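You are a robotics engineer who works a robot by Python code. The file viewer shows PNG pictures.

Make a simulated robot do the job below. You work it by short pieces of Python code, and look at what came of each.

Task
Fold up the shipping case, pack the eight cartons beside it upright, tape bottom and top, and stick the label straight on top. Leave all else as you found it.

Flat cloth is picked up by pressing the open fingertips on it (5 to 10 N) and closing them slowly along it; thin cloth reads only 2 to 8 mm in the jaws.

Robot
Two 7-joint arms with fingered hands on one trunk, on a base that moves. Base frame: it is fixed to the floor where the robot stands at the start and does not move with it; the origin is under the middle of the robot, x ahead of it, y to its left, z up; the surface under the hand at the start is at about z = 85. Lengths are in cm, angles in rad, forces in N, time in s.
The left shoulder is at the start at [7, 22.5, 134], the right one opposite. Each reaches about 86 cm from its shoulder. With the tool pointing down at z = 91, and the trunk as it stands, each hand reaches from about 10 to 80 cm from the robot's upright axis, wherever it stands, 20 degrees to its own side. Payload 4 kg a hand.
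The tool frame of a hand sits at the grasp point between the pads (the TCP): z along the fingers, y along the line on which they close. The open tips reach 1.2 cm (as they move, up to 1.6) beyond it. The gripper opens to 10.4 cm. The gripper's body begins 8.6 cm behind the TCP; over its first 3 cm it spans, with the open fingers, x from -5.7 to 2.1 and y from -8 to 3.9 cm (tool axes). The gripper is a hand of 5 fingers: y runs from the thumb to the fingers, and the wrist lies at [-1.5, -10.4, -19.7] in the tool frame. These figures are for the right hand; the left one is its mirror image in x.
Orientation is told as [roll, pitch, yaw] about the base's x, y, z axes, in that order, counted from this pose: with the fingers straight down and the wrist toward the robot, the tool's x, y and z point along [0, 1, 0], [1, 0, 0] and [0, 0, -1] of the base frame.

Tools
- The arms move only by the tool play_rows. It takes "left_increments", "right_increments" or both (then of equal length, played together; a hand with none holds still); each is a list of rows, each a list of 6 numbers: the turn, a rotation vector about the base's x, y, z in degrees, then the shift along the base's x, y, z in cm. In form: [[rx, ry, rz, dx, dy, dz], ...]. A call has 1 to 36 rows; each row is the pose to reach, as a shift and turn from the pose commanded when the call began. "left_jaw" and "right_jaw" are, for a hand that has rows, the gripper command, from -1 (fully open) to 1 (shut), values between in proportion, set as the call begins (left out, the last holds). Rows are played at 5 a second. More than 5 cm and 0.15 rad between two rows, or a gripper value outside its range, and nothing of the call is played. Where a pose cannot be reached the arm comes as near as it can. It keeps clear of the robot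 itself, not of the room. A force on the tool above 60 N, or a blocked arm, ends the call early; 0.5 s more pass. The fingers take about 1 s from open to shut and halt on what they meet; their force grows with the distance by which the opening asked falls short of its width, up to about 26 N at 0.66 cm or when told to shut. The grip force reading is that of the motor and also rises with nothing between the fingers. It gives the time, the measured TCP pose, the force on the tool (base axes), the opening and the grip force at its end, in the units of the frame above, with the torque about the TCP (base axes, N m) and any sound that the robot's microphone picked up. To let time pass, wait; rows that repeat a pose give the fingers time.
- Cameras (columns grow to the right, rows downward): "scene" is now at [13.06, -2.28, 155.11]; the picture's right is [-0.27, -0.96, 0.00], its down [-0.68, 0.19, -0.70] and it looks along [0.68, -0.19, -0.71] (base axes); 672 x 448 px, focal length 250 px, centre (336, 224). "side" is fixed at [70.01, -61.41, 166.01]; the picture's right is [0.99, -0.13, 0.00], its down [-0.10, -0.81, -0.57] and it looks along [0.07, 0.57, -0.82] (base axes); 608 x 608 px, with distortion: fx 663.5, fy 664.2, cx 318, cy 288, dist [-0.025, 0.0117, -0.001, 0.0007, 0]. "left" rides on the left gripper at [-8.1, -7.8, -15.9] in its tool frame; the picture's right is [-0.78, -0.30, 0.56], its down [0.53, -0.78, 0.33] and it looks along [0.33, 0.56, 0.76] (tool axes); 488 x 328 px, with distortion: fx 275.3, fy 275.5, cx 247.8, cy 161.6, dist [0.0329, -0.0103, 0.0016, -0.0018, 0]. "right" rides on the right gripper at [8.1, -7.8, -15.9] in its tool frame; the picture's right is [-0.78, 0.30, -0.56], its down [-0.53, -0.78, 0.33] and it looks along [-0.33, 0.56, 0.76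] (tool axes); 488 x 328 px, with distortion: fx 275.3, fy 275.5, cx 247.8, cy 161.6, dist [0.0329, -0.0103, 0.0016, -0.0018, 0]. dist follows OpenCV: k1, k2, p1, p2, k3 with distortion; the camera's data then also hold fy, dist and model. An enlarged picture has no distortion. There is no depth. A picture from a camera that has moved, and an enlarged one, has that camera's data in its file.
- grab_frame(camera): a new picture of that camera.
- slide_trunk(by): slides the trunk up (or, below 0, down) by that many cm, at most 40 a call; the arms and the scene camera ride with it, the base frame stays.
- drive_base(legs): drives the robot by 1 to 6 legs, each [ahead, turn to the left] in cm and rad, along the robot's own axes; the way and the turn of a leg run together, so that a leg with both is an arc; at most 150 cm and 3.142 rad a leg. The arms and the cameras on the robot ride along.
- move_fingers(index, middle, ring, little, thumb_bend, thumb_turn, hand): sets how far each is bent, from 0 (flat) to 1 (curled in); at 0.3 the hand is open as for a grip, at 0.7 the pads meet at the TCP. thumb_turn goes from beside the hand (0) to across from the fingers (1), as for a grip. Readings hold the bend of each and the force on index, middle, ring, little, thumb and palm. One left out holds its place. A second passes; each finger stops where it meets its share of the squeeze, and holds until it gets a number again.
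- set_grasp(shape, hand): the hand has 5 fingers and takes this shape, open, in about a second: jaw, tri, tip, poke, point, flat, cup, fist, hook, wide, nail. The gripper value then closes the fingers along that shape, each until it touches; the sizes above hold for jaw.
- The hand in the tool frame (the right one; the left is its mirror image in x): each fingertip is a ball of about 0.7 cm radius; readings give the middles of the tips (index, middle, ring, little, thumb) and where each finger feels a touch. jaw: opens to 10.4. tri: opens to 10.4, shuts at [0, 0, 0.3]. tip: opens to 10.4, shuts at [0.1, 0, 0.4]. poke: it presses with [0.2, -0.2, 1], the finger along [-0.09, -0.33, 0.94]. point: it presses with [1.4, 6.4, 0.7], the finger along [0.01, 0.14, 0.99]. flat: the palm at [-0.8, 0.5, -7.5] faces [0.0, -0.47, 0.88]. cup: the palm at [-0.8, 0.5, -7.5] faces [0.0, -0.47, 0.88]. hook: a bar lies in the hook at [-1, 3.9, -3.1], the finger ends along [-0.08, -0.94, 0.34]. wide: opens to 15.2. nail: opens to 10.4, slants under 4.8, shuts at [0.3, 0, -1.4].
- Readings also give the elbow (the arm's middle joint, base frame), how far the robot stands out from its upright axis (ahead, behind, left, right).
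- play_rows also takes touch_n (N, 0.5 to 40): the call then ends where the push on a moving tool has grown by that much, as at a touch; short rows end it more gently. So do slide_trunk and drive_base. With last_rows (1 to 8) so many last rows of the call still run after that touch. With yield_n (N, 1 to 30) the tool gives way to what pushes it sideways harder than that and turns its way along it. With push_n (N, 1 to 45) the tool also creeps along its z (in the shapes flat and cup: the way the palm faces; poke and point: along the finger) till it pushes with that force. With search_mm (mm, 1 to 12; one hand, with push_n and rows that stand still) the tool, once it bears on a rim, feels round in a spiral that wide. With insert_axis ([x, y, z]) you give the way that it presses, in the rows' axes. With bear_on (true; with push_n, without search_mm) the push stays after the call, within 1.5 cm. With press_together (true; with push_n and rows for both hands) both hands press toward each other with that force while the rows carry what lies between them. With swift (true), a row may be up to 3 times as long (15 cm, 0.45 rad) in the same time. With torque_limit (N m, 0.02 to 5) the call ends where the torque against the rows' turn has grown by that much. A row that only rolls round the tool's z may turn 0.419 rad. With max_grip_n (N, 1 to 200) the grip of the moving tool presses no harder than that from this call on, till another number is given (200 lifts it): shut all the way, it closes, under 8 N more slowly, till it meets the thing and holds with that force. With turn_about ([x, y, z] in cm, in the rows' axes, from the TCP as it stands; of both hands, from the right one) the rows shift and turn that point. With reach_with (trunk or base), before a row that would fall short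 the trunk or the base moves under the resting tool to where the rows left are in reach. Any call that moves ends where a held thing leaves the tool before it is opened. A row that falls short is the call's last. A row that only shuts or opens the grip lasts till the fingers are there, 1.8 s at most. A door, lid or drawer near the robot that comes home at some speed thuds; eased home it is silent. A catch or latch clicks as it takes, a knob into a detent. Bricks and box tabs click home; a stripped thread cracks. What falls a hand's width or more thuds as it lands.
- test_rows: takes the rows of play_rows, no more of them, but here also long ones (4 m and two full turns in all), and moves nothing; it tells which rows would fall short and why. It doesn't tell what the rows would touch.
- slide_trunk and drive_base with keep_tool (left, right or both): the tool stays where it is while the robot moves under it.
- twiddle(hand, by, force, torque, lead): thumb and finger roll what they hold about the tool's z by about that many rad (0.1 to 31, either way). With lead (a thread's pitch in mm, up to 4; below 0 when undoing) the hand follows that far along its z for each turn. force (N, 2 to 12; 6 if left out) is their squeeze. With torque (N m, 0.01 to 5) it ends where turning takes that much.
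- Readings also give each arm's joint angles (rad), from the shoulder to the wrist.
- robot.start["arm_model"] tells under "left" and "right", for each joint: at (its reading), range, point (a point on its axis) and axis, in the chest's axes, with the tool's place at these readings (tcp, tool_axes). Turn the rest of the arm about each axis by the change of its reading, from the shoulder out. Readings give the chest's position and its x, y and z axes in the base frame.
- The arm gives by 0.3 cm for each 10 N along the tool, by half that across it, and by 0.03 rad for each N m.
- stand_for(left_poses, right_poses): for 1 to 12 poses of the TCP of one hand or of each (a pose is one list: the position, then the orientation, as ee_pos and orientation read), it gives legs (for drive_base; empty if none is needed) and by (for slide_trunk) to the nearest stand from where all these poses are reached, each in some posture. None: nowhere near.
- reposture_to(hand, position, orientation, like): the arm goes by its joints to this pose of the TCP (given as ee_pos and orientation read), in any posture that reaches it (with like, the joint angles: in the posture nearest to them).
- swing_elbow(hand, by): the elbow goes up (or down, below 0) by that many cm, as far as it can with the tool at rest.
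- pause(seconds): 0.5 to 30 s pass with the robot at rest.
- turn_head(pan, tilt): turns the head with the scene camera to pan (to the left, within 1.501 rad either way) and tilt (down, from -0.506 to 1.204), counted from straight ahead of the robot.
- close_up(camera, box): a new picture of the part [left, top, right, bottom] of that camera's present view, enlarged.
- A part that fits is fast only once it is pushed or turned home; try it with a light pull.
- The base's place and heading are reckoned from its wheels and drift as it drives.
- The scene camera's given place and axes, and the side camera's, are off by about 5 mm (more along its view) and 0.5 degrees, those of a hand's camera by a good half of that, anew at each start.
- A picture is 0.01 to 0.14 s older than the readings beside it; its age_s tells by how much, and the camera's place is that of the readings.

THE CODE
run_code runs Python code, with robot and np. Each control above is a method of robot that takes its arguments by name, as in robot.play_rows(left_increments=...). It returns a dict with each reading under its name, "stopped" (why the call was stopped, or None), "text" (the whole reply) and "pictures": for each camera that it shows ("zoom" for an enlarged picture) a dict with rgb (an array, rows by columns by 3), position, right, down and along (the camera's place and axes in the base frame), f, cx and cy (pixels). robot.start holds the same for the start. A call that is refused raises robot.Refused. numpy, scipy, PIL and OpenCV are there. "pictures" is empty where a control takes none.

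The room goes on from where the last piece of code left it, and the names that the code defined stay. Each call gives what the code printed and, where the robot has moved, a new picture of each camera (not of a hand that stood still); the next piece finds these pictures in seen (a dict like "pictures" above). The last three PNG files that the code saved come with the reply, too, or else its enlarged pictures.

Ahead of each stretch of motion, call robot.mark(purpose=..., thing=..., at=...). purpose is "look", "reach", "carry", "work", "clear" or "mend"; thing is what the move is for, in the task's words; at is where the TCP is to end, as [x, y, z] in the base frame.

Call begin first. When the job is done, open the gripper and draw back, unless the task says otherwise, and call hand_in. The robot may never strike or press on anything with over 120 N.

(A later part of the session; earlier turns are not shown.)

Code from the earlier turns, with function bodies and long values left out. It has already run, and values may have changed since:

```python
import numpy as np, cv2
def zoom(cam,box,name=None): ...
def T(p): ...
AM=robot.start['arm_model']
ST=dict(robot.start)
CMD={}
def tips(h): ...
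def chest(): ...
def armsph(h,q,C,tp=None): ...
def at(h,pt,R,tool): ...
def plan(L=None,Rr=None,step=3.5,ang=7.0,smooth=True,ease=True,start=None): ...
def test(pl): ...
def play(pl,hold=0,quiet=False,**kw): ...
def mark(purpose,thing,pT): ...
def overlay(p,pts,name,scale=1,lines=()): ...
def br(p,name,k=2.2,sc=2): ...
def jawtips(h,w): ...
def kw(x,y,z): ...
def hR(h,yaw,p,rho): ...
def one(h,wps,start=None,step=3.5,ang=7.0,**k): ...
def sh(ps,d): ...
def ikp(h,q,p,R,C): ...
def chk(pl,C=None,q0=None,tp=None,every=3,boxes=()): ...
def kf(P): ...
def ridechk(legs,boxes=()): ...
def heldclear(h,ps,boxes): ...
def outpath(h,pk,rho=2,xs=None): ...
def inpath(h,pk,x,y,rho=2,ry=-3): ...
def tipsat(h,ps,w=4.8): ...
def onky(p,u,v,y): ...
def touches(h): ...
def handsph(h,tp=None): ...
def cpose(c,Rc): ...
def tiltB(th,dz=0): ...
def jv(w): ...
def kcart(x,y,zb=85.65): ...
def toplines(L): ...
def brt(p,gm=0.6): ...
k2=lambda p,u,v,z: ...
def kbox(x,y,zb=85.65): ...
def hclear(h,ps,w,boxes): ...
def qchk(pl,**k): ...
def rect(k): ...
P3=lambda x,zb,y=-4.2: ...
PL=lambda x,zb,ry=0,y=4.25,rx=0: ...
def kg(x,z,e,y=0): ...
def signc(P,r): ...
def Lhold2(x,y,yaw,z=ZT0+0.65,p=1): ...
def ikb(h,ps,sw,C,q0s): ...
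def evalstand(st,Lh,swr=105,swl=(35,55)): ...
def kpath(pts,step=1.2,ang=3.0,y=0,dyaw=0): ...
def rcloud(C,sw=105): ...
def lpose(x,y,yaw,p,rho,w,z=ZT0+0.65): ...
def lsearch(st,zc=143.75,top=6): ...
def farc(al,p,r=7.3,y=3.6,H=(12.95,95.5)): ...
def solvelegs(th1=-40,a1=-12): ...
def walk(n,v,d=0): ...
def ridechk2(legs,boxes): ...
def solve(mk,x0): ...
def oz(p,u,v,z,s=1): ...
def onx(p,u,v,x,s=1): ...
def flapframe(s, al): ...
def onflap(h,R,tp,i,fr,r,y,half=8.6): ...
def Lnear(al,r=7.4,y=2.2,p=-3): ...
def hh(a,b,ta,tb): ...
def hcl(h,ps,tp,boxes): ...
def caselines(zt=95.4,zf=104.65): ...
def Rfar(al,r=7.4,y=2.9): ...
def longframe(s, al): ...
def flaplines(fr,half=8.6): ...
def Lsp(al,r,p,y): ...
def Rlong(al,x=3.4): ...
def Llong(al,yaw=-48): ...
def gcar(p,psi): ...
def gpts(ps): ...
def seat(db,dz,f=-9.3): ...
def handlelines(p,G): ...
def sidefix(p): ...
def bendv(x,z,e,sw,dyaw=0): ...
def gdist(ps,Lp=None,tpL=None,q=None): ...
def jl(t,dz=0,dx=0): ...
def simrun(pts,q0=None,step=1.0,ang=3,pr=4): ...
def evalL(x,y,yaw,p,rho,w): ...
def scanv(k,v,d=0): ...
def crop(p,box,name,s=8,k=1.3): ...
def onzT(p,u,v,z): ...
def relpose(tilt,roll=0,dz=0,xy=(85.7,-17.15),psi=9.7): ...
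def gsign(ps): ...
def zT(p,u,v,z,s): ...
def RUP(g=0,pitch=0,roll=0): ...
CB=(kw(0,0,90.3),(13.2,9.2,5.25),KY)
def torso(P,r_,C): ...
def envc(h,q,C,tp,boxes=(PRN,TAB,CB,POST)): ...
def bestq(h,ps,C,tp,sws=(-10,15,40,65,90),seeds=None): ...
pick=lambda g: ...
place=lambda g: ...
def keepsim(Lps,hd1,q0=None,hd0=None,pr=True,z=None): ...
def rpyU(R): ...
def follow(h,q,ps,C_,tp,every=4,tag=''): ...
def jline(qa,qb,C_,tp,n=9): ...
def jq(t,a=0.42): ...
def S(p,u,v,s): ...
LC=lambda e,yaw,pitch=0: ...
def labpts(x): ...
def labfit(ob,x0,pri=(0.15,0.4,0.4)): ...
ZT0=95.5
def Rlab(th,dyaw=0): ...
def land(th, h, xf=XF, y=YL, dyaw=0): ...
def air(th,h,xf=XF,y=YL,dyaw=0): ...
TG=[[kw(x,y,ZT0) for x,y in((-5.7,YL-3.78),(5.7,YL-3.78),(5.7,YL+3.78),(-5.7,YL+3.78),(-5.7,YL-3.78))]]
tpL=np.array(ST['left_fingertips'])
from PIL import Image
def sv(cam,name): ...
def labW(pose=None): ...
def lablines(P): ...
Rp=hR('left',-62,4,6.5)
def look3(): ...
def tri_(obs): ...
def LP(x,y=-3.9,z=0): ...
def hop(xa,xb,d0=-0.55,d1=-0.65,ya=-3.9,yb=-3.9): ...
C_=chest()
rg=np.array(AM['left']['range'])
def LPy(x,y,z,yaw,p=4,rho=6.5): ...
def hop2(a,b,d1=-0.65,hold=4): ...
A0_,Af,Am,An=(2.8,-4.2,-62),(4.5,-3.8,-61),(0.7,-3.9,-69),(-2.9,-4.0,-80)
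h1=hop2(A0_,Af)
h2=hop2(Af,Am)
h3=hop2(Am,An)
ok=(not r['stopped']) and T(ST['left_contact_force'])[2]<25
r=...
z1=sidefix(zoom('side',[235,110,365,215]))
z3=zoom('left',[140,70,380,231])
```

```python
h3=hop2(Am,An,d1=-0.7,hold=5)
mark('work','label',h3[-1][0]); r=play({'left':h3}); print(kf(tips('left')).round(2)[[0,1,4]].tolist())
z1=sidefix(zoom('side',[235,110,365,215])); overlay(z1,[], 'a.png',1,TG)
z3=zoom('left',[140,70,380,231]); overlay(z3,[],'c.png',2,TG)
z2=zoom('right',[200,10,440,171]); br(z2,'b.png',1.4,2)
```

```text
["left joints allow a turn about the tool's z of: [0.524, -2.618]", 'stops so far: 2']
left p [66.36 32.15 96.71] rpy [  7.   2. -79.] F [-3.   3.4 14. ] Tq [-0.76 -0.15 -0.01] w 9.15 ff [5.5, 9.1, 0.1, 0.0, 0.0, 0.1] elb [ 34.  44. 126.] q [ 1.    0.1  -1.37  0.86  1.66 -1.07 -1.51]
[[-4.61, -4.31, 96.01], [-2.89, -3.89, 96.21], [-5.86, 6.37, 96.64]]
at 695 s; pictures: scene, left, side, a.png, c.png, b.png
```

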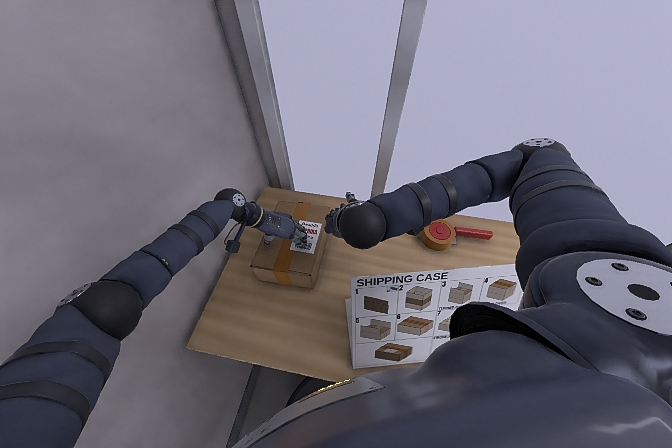

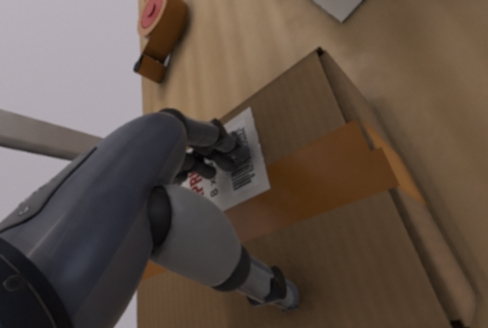

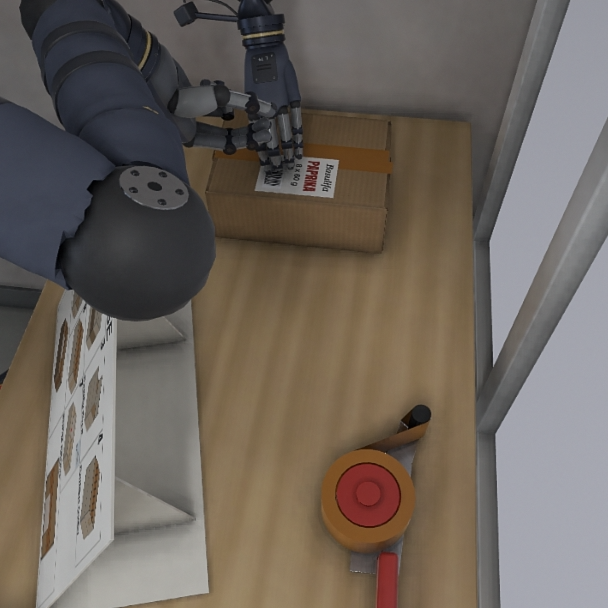

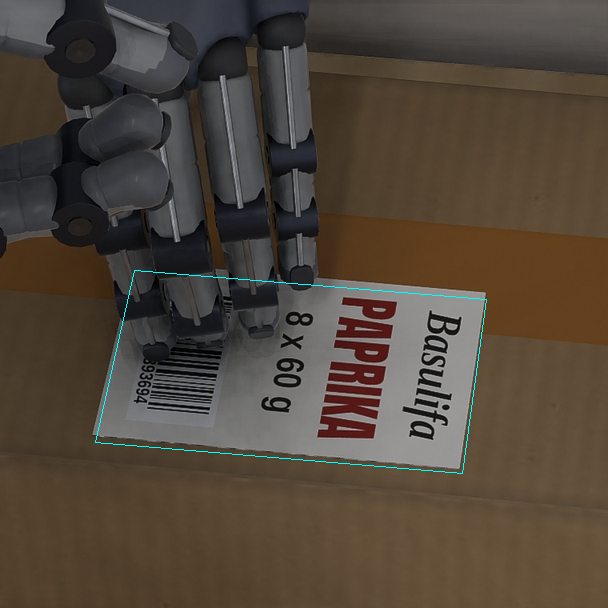

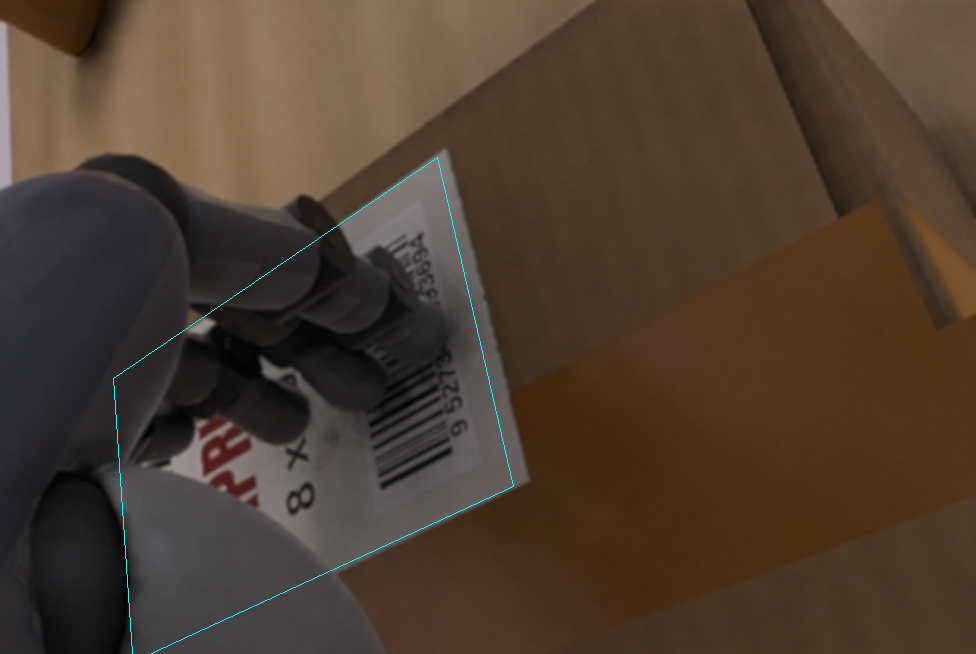

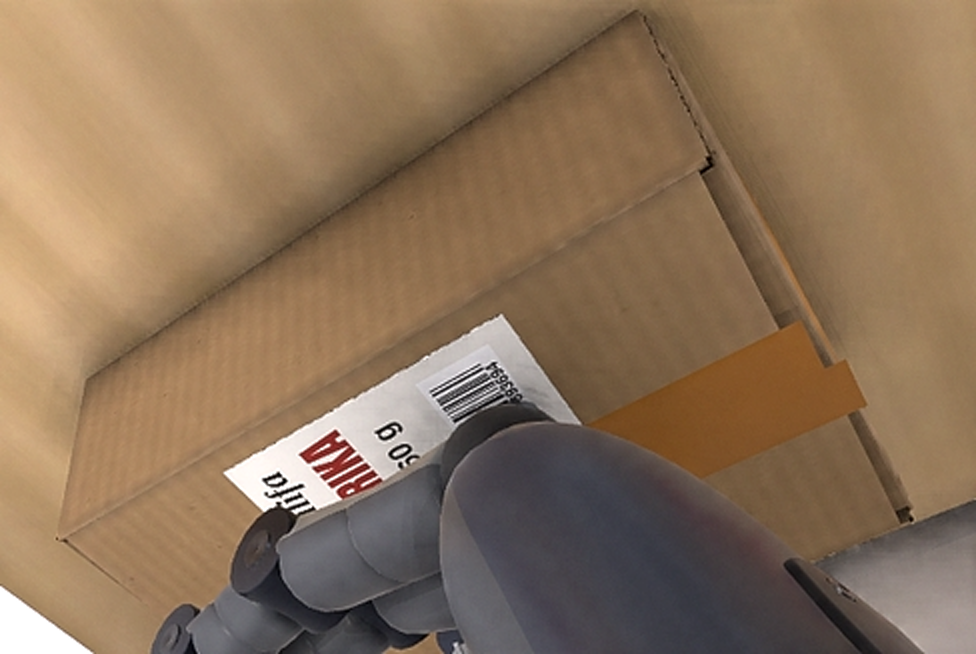

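```python
def labmask():
    p=zoom('side',[235,110,365,215]); im=p['rgb'].astype(int)
    return p,(im.min(2)>85)&(im.max(2)-im.min(2)<22)
def edge(m):  # right end and lower edge of the label in the zoom
    return float(np.mean([np.nonzero(m[v,300:560])[0].max()+300 for v in range(425,455)])), float(np.mean([np.nonzero(m[400:520,u])[0].max()+400 for u in range(380,440)]))
p0,m0=labmask(); e0=edge(m0); print(e0)
a,b=np.array(An,float),np.array((4.2,-4.0,-63.))
def stroke(ts,z): return [LPy(*(a+(b-a)*t)[:2],z,(a+(b-a)*t)[2]) for t in ts]
mark('work','label',stroke([1],-0.25)[0][0])
r=play({'left':stroke([0,0,0.04,0.12,0.21,0.3],-0.25)},push_n=3)
p1,m1=labmask(); e1=edge(m1); print(e1, kf(tips('left')).round(2)[[0,1,4]].tolist())
Image.fromarray(p1['rgb']).save('a.png')
if abs(e1[0]-e0[0])<4 and abs(e1[1]-e0[1])<4 and not r['stopped']:
    d=CMD['left'][0]-stroke([0.3],-0.25)[0][0]; d[:2]=0; print(d)
    r=play({'left':[sh(s_,d) for s_ in stroke([0.38,0.5,0.62,0.74,0.86,0.95,1],-0.25)]},push_n=3)
    print(kf(tips('left')).round(2)[[0,1,4]].tolist())
z1=sidefix(zoom('side',[235,110,365,215])); overlay(z1,[], 'b.png',1,TG)
```

```text
(462.96666666666664, 463.9)
["left joints allow a turn about the tool's z of: [0.349, -2.443]", 'stops so far: 2']
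left p [67.84 31.95 97.02] rpy [  6.   4. -75.] F [-1.6  0.6  3.3] Tq [-0.16  0.02 -0.05] w 9.31 ff [2.7, 0.5, 0.0, 0.0, 0.1, 0.0] elb [ 35.  43. 126.] q [ 1.02  0.06 -1.38  0.83  1.62 -1.03 -1.41]
(463.03333333333336, 463.6333333333333) [[-2.54, -4.33, 96.18], [-1.06, -3.83, 96.43], [-4.84, 6.08, 97.08]]
[0.   0.   0.53]
["left joints allow a turn about the tool's z of: [0.175, -1.92]", 'stops so far: 2']
left p [72.26 31.48 97.02] rpy [  7.   4. -62.] F [-1.   0.6  1.1] Tq [-0.04 -0.04 -0.02] w 9.21 ff [1.0, 0.7, 0.0, 0.1, 0.1, 0.0] elb [ 38.  39. 127.] q [ 1.04 -0.07 -1.35  0.62  1.59 -0.94 -1.29]
[[2.93, -4.58, 96.3], [4.29, -3.68, 96.43], [-1.48, 5.2, 97.08]]
at 698 s; pictures: scene, left, side, a.png, b.png
```

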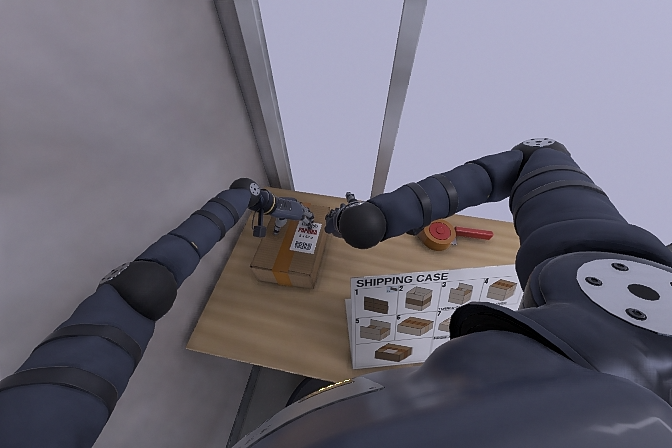

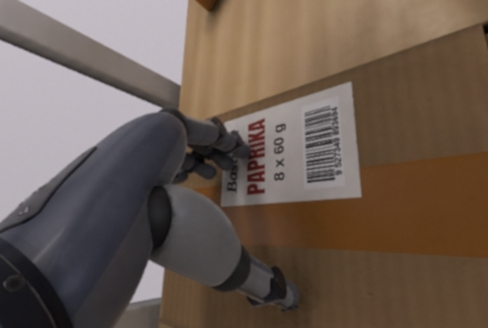

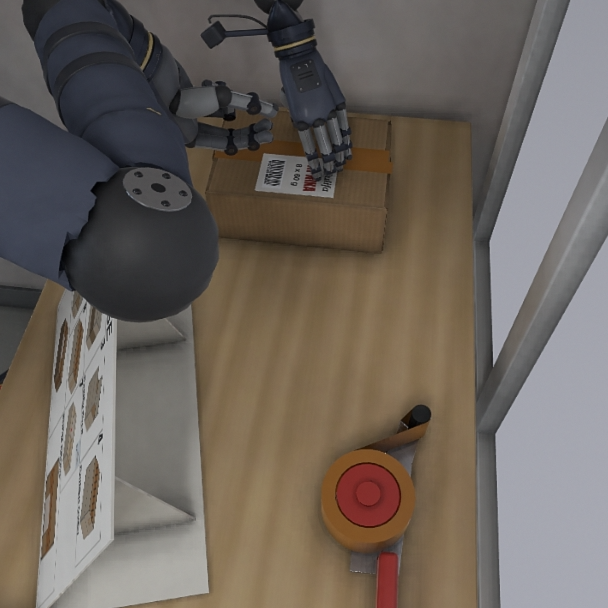

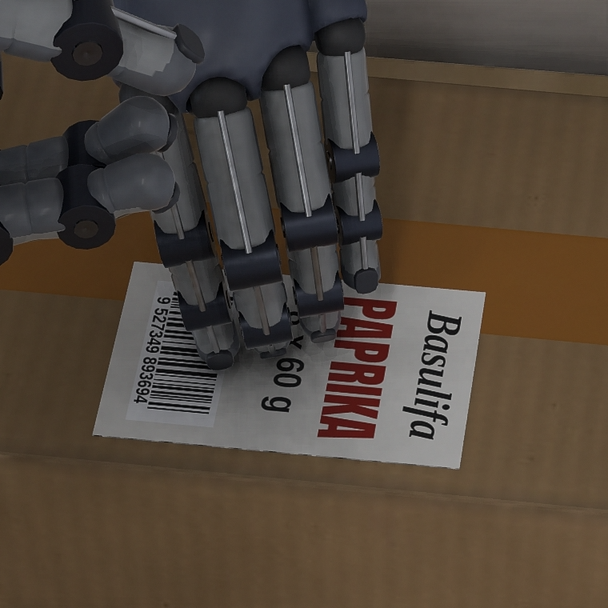

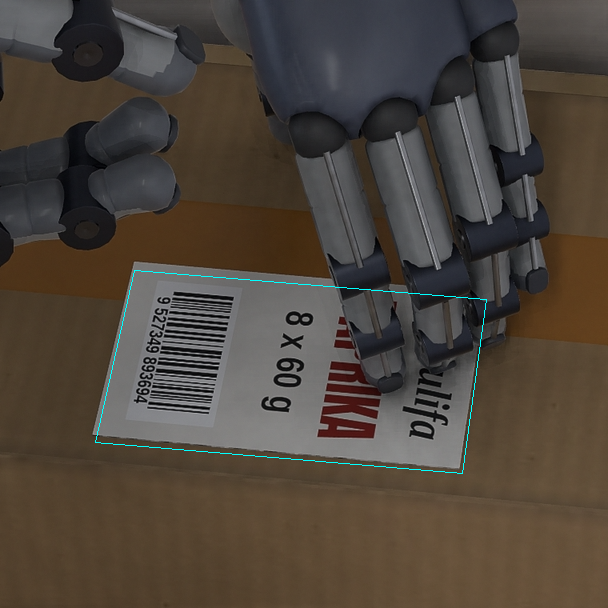

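```python
cl=CMD['left']
Lend=(np.array([69,35,116.]),hR('left',-42,-10,2))
Rend=(CMD['right'][0]+np.array([1.0,-2.0,2.0]),CMD['right'][1])
pl=plan([sh(cl,(-0.3,0,3.0)),Lend],[sh(CMD['right'],(0.2,-0.4,0.4)),Rend],step=2.6,ang=5)
q_=chk(pl,tp={'left':tpL,'right':jawtips('right',10.4)},every=2,boxes=[CB]); test(pl)
```

```text
0 l [72. 31. 98.] elb [ 37.  41. 127.] [ 1.1 -0.  -1.4  0.7  1.6 -0.9 -1.2] || r [ 70.  14. 117.] elb [ 69. -18. 135.] [ 1.2  0.9 -1.7  2.4  0.4 -1.6 -1.2]
2 l [ 72.  32. 103.] elb [ 36.  45. 129.] [ 1.1  0.1 -1.4  0.9  1.6 -0.9 -1. ] || r [ 70.  13. 118.] elb [ 70. -18. 136.] [ 1.2  0.9 -1.7  2.4  0.4 -1.6 -1.1]
4 l [ 71.  32. 108.] elb [ 33.  48. 130.] [ 1.1  0.2 -1.3  1.1  1.6 -0.9 -0.8] || r [ 71.  13. 118.] elb [ 70. -19. 137.] [ 1.3  0.9 -1.7  2.4  0.5 -1.6 -1.1]
6 l [ 70.  34. 113.] elb [ 31.  51. 131.] [ 1.2  0.3 -1.3  1.3  1.5 -0.9 -0.7] || r [ 71.  12. 119.] elb [ 70. -19. 138.] [ 1.3  1.  -1.8  2.4  0.5 -1.6 -1.1]
8 l [ 69.  35. 116.] elb [ 29.  53. 132.] [ 1.2  0.4 -1.3  1.4  1.6 -0.9 -0.6] || r [ 71.  12. 119.] elb [ 70. -19. 139.] [ 1.4  1.  -1.8  2.5  0.5 -1.6 -1.1]
n 9 {'l sign': (22.0, 0, 18), 'l err': (-0.0, 8, 0), 'l wall': (-4.1, 8, 7), 'l elbwall': (-4.1, 8, 7), 'l box': (1.2, 0, 27), 'r sign': (8.2, 0, 24), 'r err': (-0.0, 8, 0), 'r box': (16.2, 0, 37), 'arms': (9.8, 3, 0)}
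TEST: every row is in reach
at 698 s; pictures: scene, side
```

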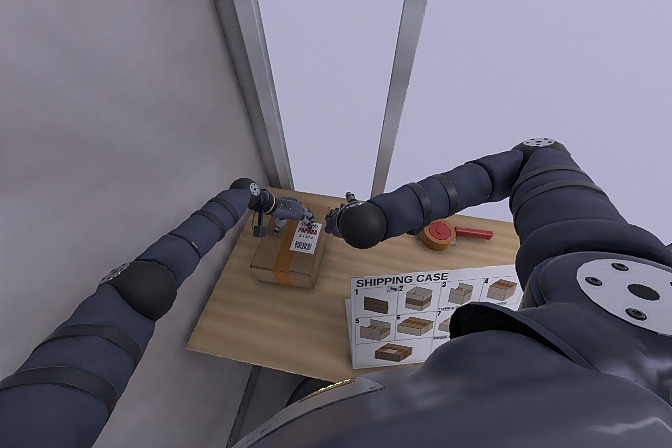

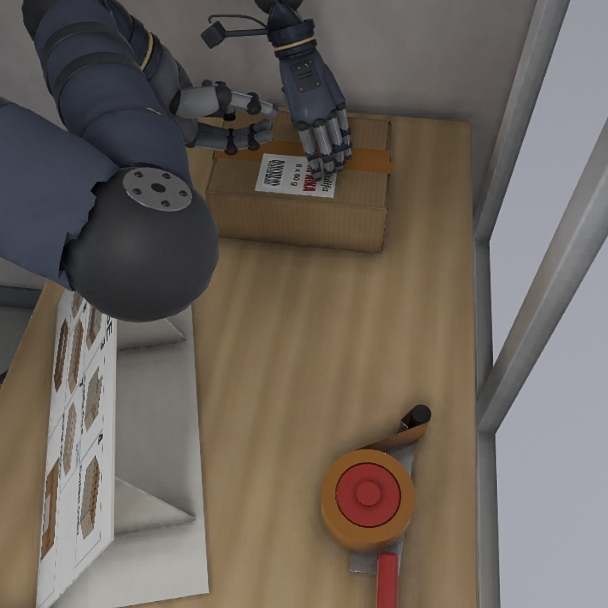

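```python
Rend=(CMD['right'][0]+np.array([0.5,-3.0,1.5]),CMD['right'][1])
for P_,yaw,p in (((75,32,113),-62,4),((77,32,113),-62,4),((76,33,114),-68,0),((77,34,114),-62,0),((78,33,114),-55,0),((75,33,112),-70,4)):
    Lend=(np.array(P_,float),hR('left',yaw,p,4))
    pl=plan([sh(cl,(0.3,0,3.0)),Lend],[sh(CMD['right'],(0.1,-0.6,0.3)),Rend],step=2.6,ang=5)
    print(P_,yaw,p); q_=chk(pl,tp={'left':tpL,'right':jawtips('right',10.4)},every=0,boxes=[CB]); print(q_['left'].round(2),q_['right'].round(2))
```

```text
(75, 32, 113) -62 4
n 8 {'l sign': (22.1, 0, 18), 'l err': (-0.0, 7, 0), 'l wall': (5.5, 5, 7), 'l elbwall': (5.5, 5, 7), 'l box': (1.1, 0, 27), 'r sign': (8.1, 0, 24), 'r err': (-0.0, 7, 0), 'r box': (16.2, 0, 37), 'arms': (10.7, 3, 0)}
[ 1.31 -0.04 -1.36  0.76  1.69 -1.16 -1.06] [ 1.33  0.99 -1.79  2.48  0.45 -1.57 -1.12]
(77, 32, 113) -62 4
n 8 {'l sign': (22.1, 0, 18), 'l err': (-0.0, 7, 0), 'l wall': (6.2, 3, 7), 'l elbwall': (6.2, 3, 7), 'l box': (1.1, 0, 27), 'r sign': (8.1, 0, 24), 'r err': (-0.0, 7, 0), 'r box': (16.2, 0, 37), 'arms': (10.9, 1, 0)}
[ 1.34 -0.16 -1.35  0.52  1.74 -1.17 -1.18] [ 1.33  0.99 -1.79  2.48  0.45 -1.57 -1.12]
(76, 33, 114) -68 0
n 8 {'l sign': (22.1, 0, 18), 'l err': (-0.0, 7, 0), 'l wall': (6.0, 3, 7), 'l elbwall': (6.0, 3, 7), 'l box': (1.2, 0, 27), 'r sign': (8.1, 0, 24), 'r err': (-0.0, 7, 0), 'r box': (16.2, 0, 37), 'arms': (10.7, 3, 0)}
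[ 1.34 -0.12 -1.31  0.52  1.82 -1.24 -1.34] [ 1.33  0.99 -1.79  2.48  0.45 -1.57 -1.12]
(77, 34, 114) -62 0
n 8 {'l sign': (22.1, 0, 18), 'l err': (-0.0, 7, 0), 'l wall': (5.8, 4, 7), 'l elbwall': (5.8, 4, 7), 'l box': (1.2, 0, 27), 'r sign': (8.1, 0, 24), 'r err': (-0.0, 7, 0), 'r box': (16.2, 0, 37), 'arms': (10.9, 1, 0)}
[ 1.34 -0.12 -1.3   0.5   1.79 -1.2  -1.26] [ 1.33  0.99 -1.79  2.48  0.45 -1.57 -1.12]
(78, 33, 114) -55 0
n 8 {'l sign': (22.1, 0, 18), 'l err': (-0.0, 7, 0), 'l wall': (5.6, 4, 7), 'l elbwall': (5.6, 4, 7), 'l box': (1.2, 0, 27), 'r sign': (8.1, 0, 24), 'r err': (-0.0, 7, 0), 'r box': (16.2, 0, 37), 'arms': (10.9, 1, 0)}
[ 1.33 -0.11 -1.31  0.57  1.73 -1.11 -1.09] [ 1.33  0.99 -1.79  2.48  0.45 -1.57 -1.12]
(75, 33, 112) -70 4
n 7 {'l sign': (22.1, 0, 18), 'l err': (-0.0, 6, 0), 'l wall': (6.4, 3, 7), 'l elbwall': (6.4, 3, 7), 'l box': (1.2, 0, 27), 'r sign': (8.1, 0, 24), 'r err': (-0.0, 6, 0), 'r box': (16.2, 0, 37), 'arms': (10.7, 3, 0)}
[ 1.32 -0.11 -1.35  0.56  1.76 -1.24 -1.32] [ 1.32  0.99 -1.77  2.48  0.44 -1.58 -1.13]
at 698 s; pictures: none, as the robot has not moved
```

```python
Lend=(np.array([76.5,32.5,114.]),hR('left',-63,2,4)); Rend=(np.array([72,12,118.]),CMD['right'][1])
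pl=plan([sh(cl,(0.3,0,3.0)),Lend],[sh(CMD['right'],(0.4,-0.4,0.2)),Rend],step=2.6,ang=5)
q_=chk(pl,tp={'left':tpL,'right':jawtips('right',10.4)},every=0,boxes=[CB])
mark('clear','label',Lend[0])
r=play(pl,left_jaw=-1,right_jaw=-1)
z1=sidefix(zoom('side',[195,85,405,265])); br(z1,'a.png',1.4,1.5)
z3=robot.grab_frame(camera='left')['pictures']['left']; br(z3,'c.png',1.3,2)
z2=zoom('scene',[225,185,355,300]); br(z2,'b.png',1.5,1.5)
```

```text
n 8 {'l sign': (22.1, 0, 18), 'l err': (-0.0, 7, 0), 'l wall': (5.9, 4, 7), 'l elbwall': (5.9, 4, 7), 'l box': (1.2, 0, 27), 'r sign': (8.2, 0, 24), 'r err': (-0.0, 7, 0), 'r box': (16.1, 0, 37), 'arms': (9.9, 3, 0)}
["left joints allow a turn about the tool's z of: [0.0, -2.443]", "right joints allow a turn about the tool's z of: [5.411, -1.571]", 'stops so far: 2']
left p [ 76.35  32.4  113.75] rpy [  4.   2. -63.] F [-0.9 -0.6  0.5] Tq [-0.   -0.03  0.02] w 9.53 ff [0.1, 0.0, 0.1, 0.1, 0.0, 0.1] elb [ 41.  41. 137.] q [ 1.35 -0.1  -1.37  0.6   1.79 -1.17 -1.18]
right p [ 71.87  11.95 117.87] rpy [-35.  75. 159.] F [-0.2 -0.5 -0.5] Tq [-0.01 -0.   -0.03] w 9.65 ff [0.0, 0.0, 0.0, 0.1, 0.0, 0.1] elb [ 69. -21. 136.] q [ 1.18  0.99 -1.61  2.41  0.43 -1.57 -1.22]
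at 702 s; pictures: scene, right, left, side, a.png, c.png, b.png
```

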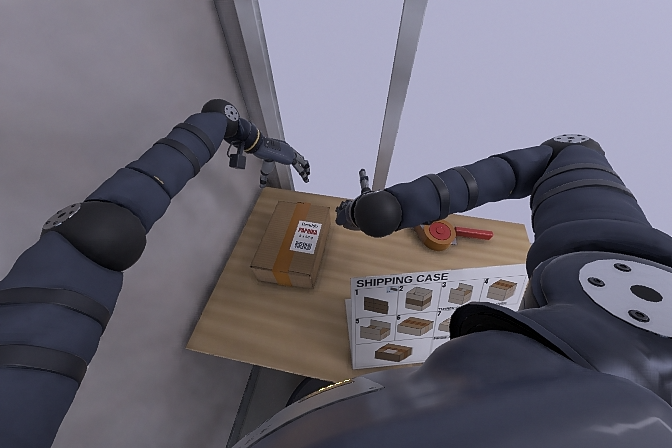

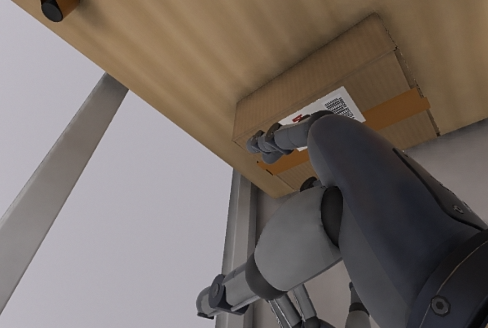

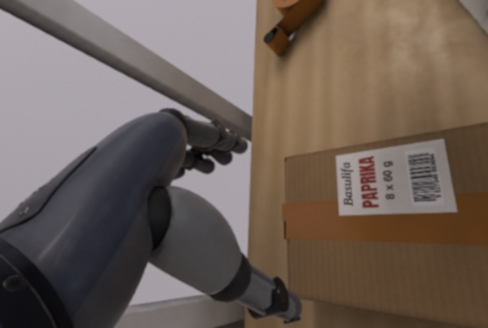

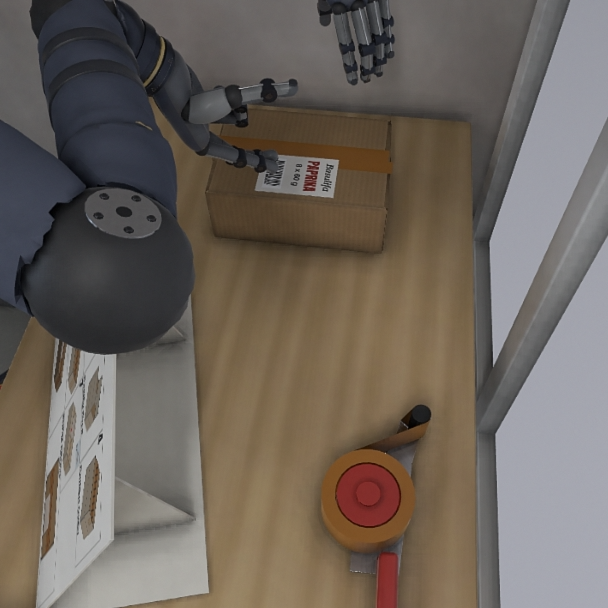

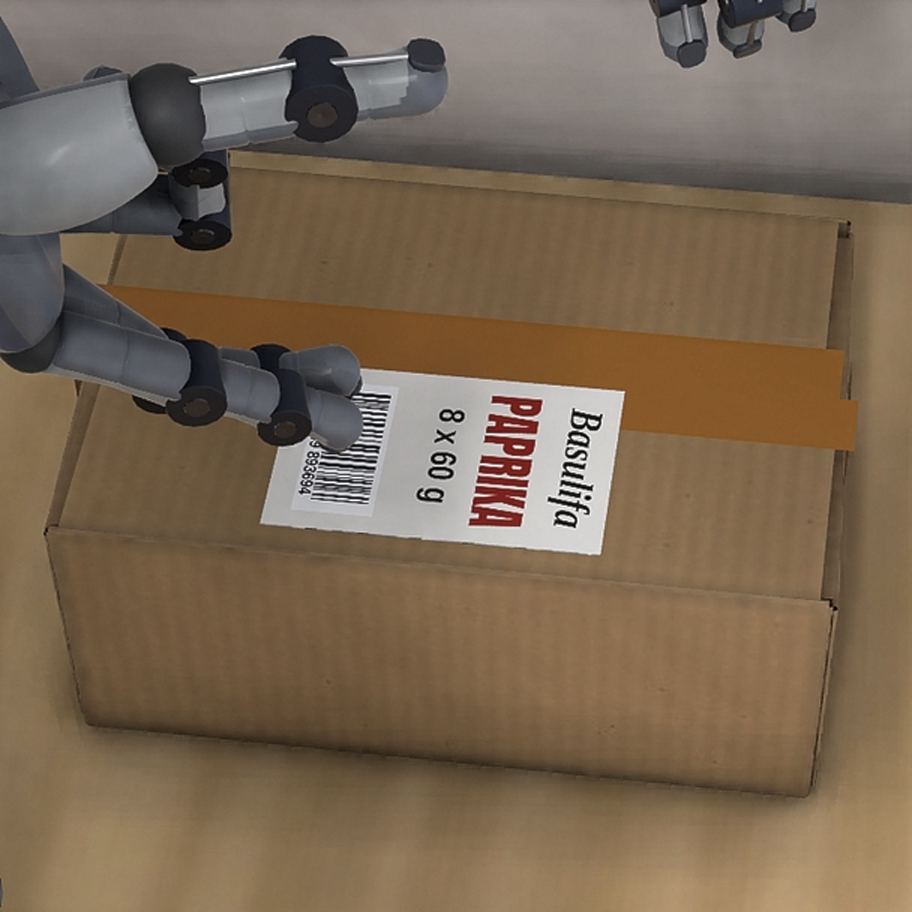

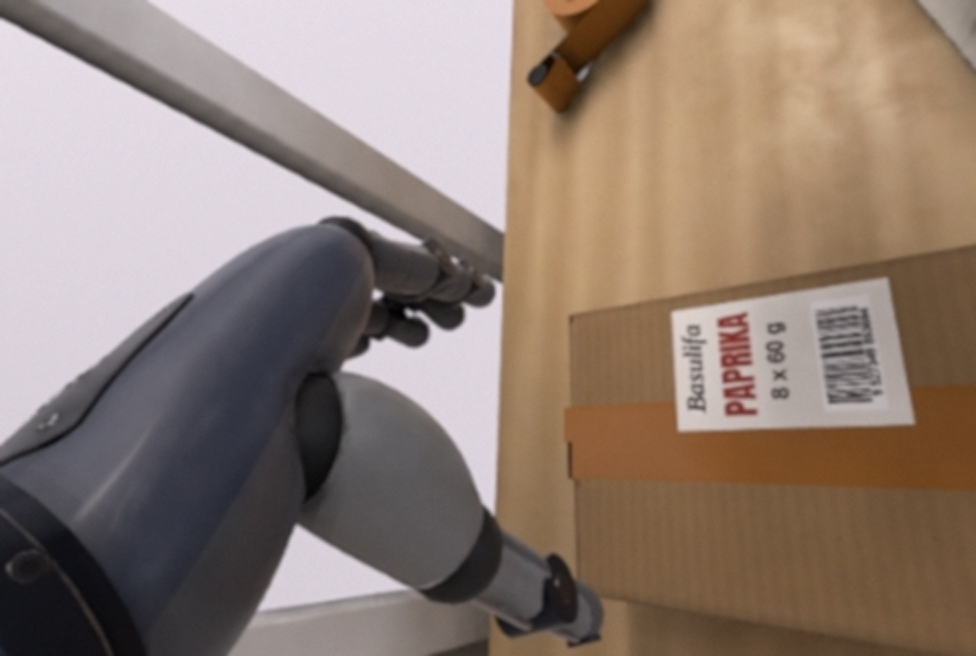

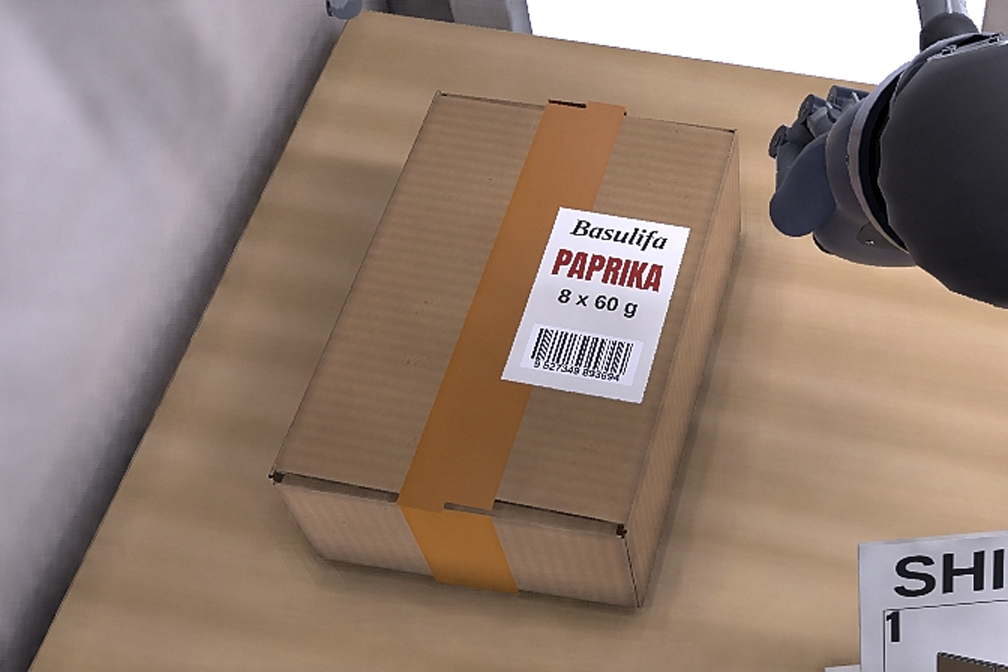

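```python
Pz=lambda u,v: kf(zT(z1,u,v,ZT0,1.5))
a_,b_=Pz(261,523),Pz(601,554); c_,d_=Pz(48,528),Pz(830,603); e_=Pz(624,392)
ang=lambda p,q:np.degrees(np.arctan2(q[1]-p[1],q[0]-p[0]))
print('label edge',a_.round(2),b_.round(2),'%.1f'%ang(a_,b_),' case edge',c_.round(2),d_.round(2),'%.1f'%ang(c_,d_),' far edge %.1f'%ang(b_,e_))
s0=robot.start['pictures']['side']['rgb']; s1=robot.grab_frame(camera='side')['pictures']['side']['rgb']
Image.fromarray(np.hstack([s0,s1]).astype(np.uint8)).save('a.png')
br(zoom('scene',[345,260,535,375]),'b.png',1.3,1.5)
Image.fromarray(np.asarray(robot.start['pictures']['scene']['rgb']).astype(np.uint8)).save('c.png')
```

```text
label edge [-5.79 -7.87 95.5 ] [ 5.61 -7.94 95.5 ] -0.4  case edge [-12.8   -8.91  95.5 ] [13.26 -9.22 95.5 ] -0.7  far edge 89.9
at 704 s; pictures: a.png, b.png, c.png
```

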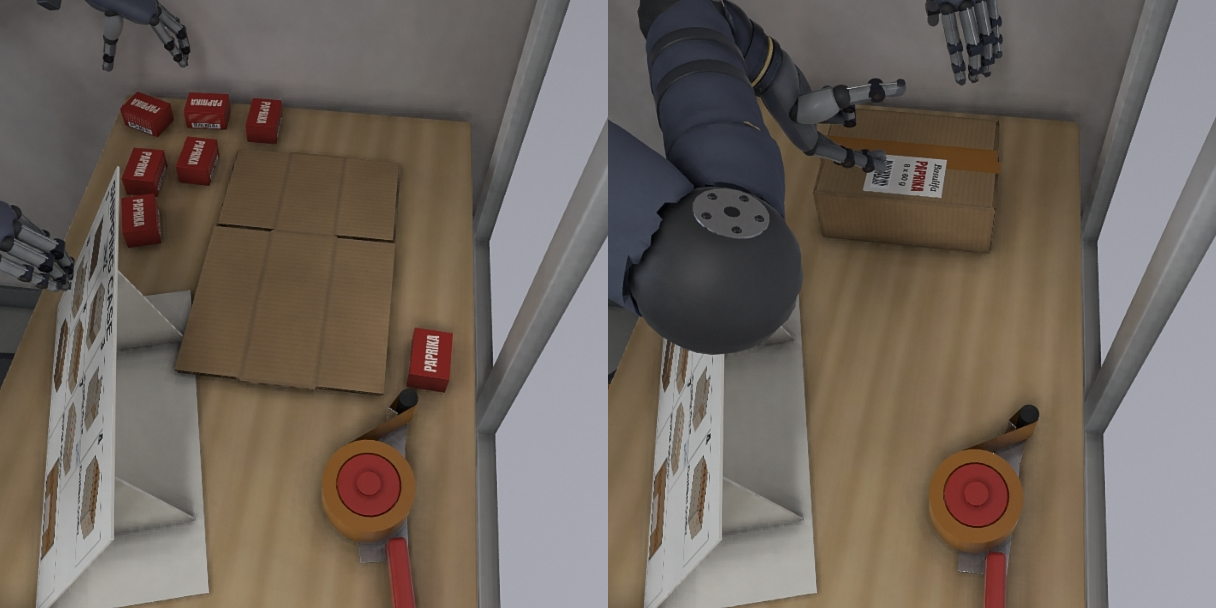

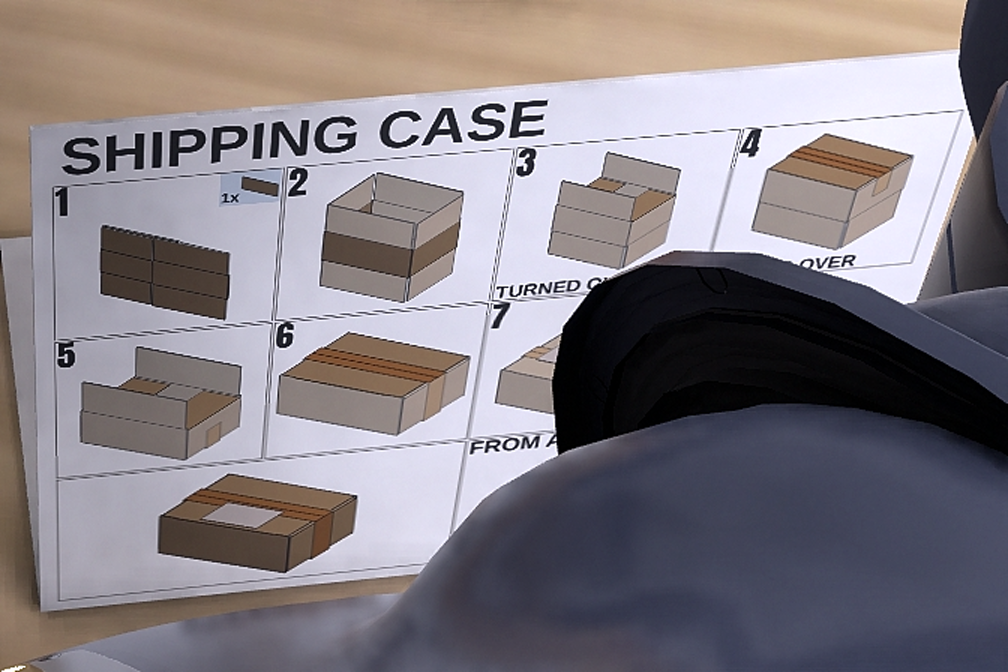

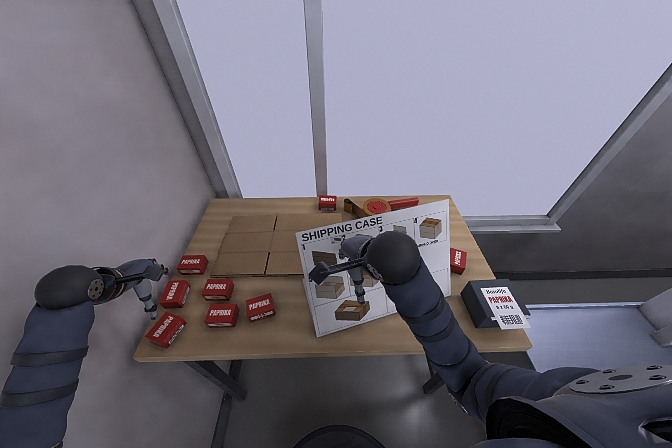

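Request:
hand_in()

```text
Handed in.
```

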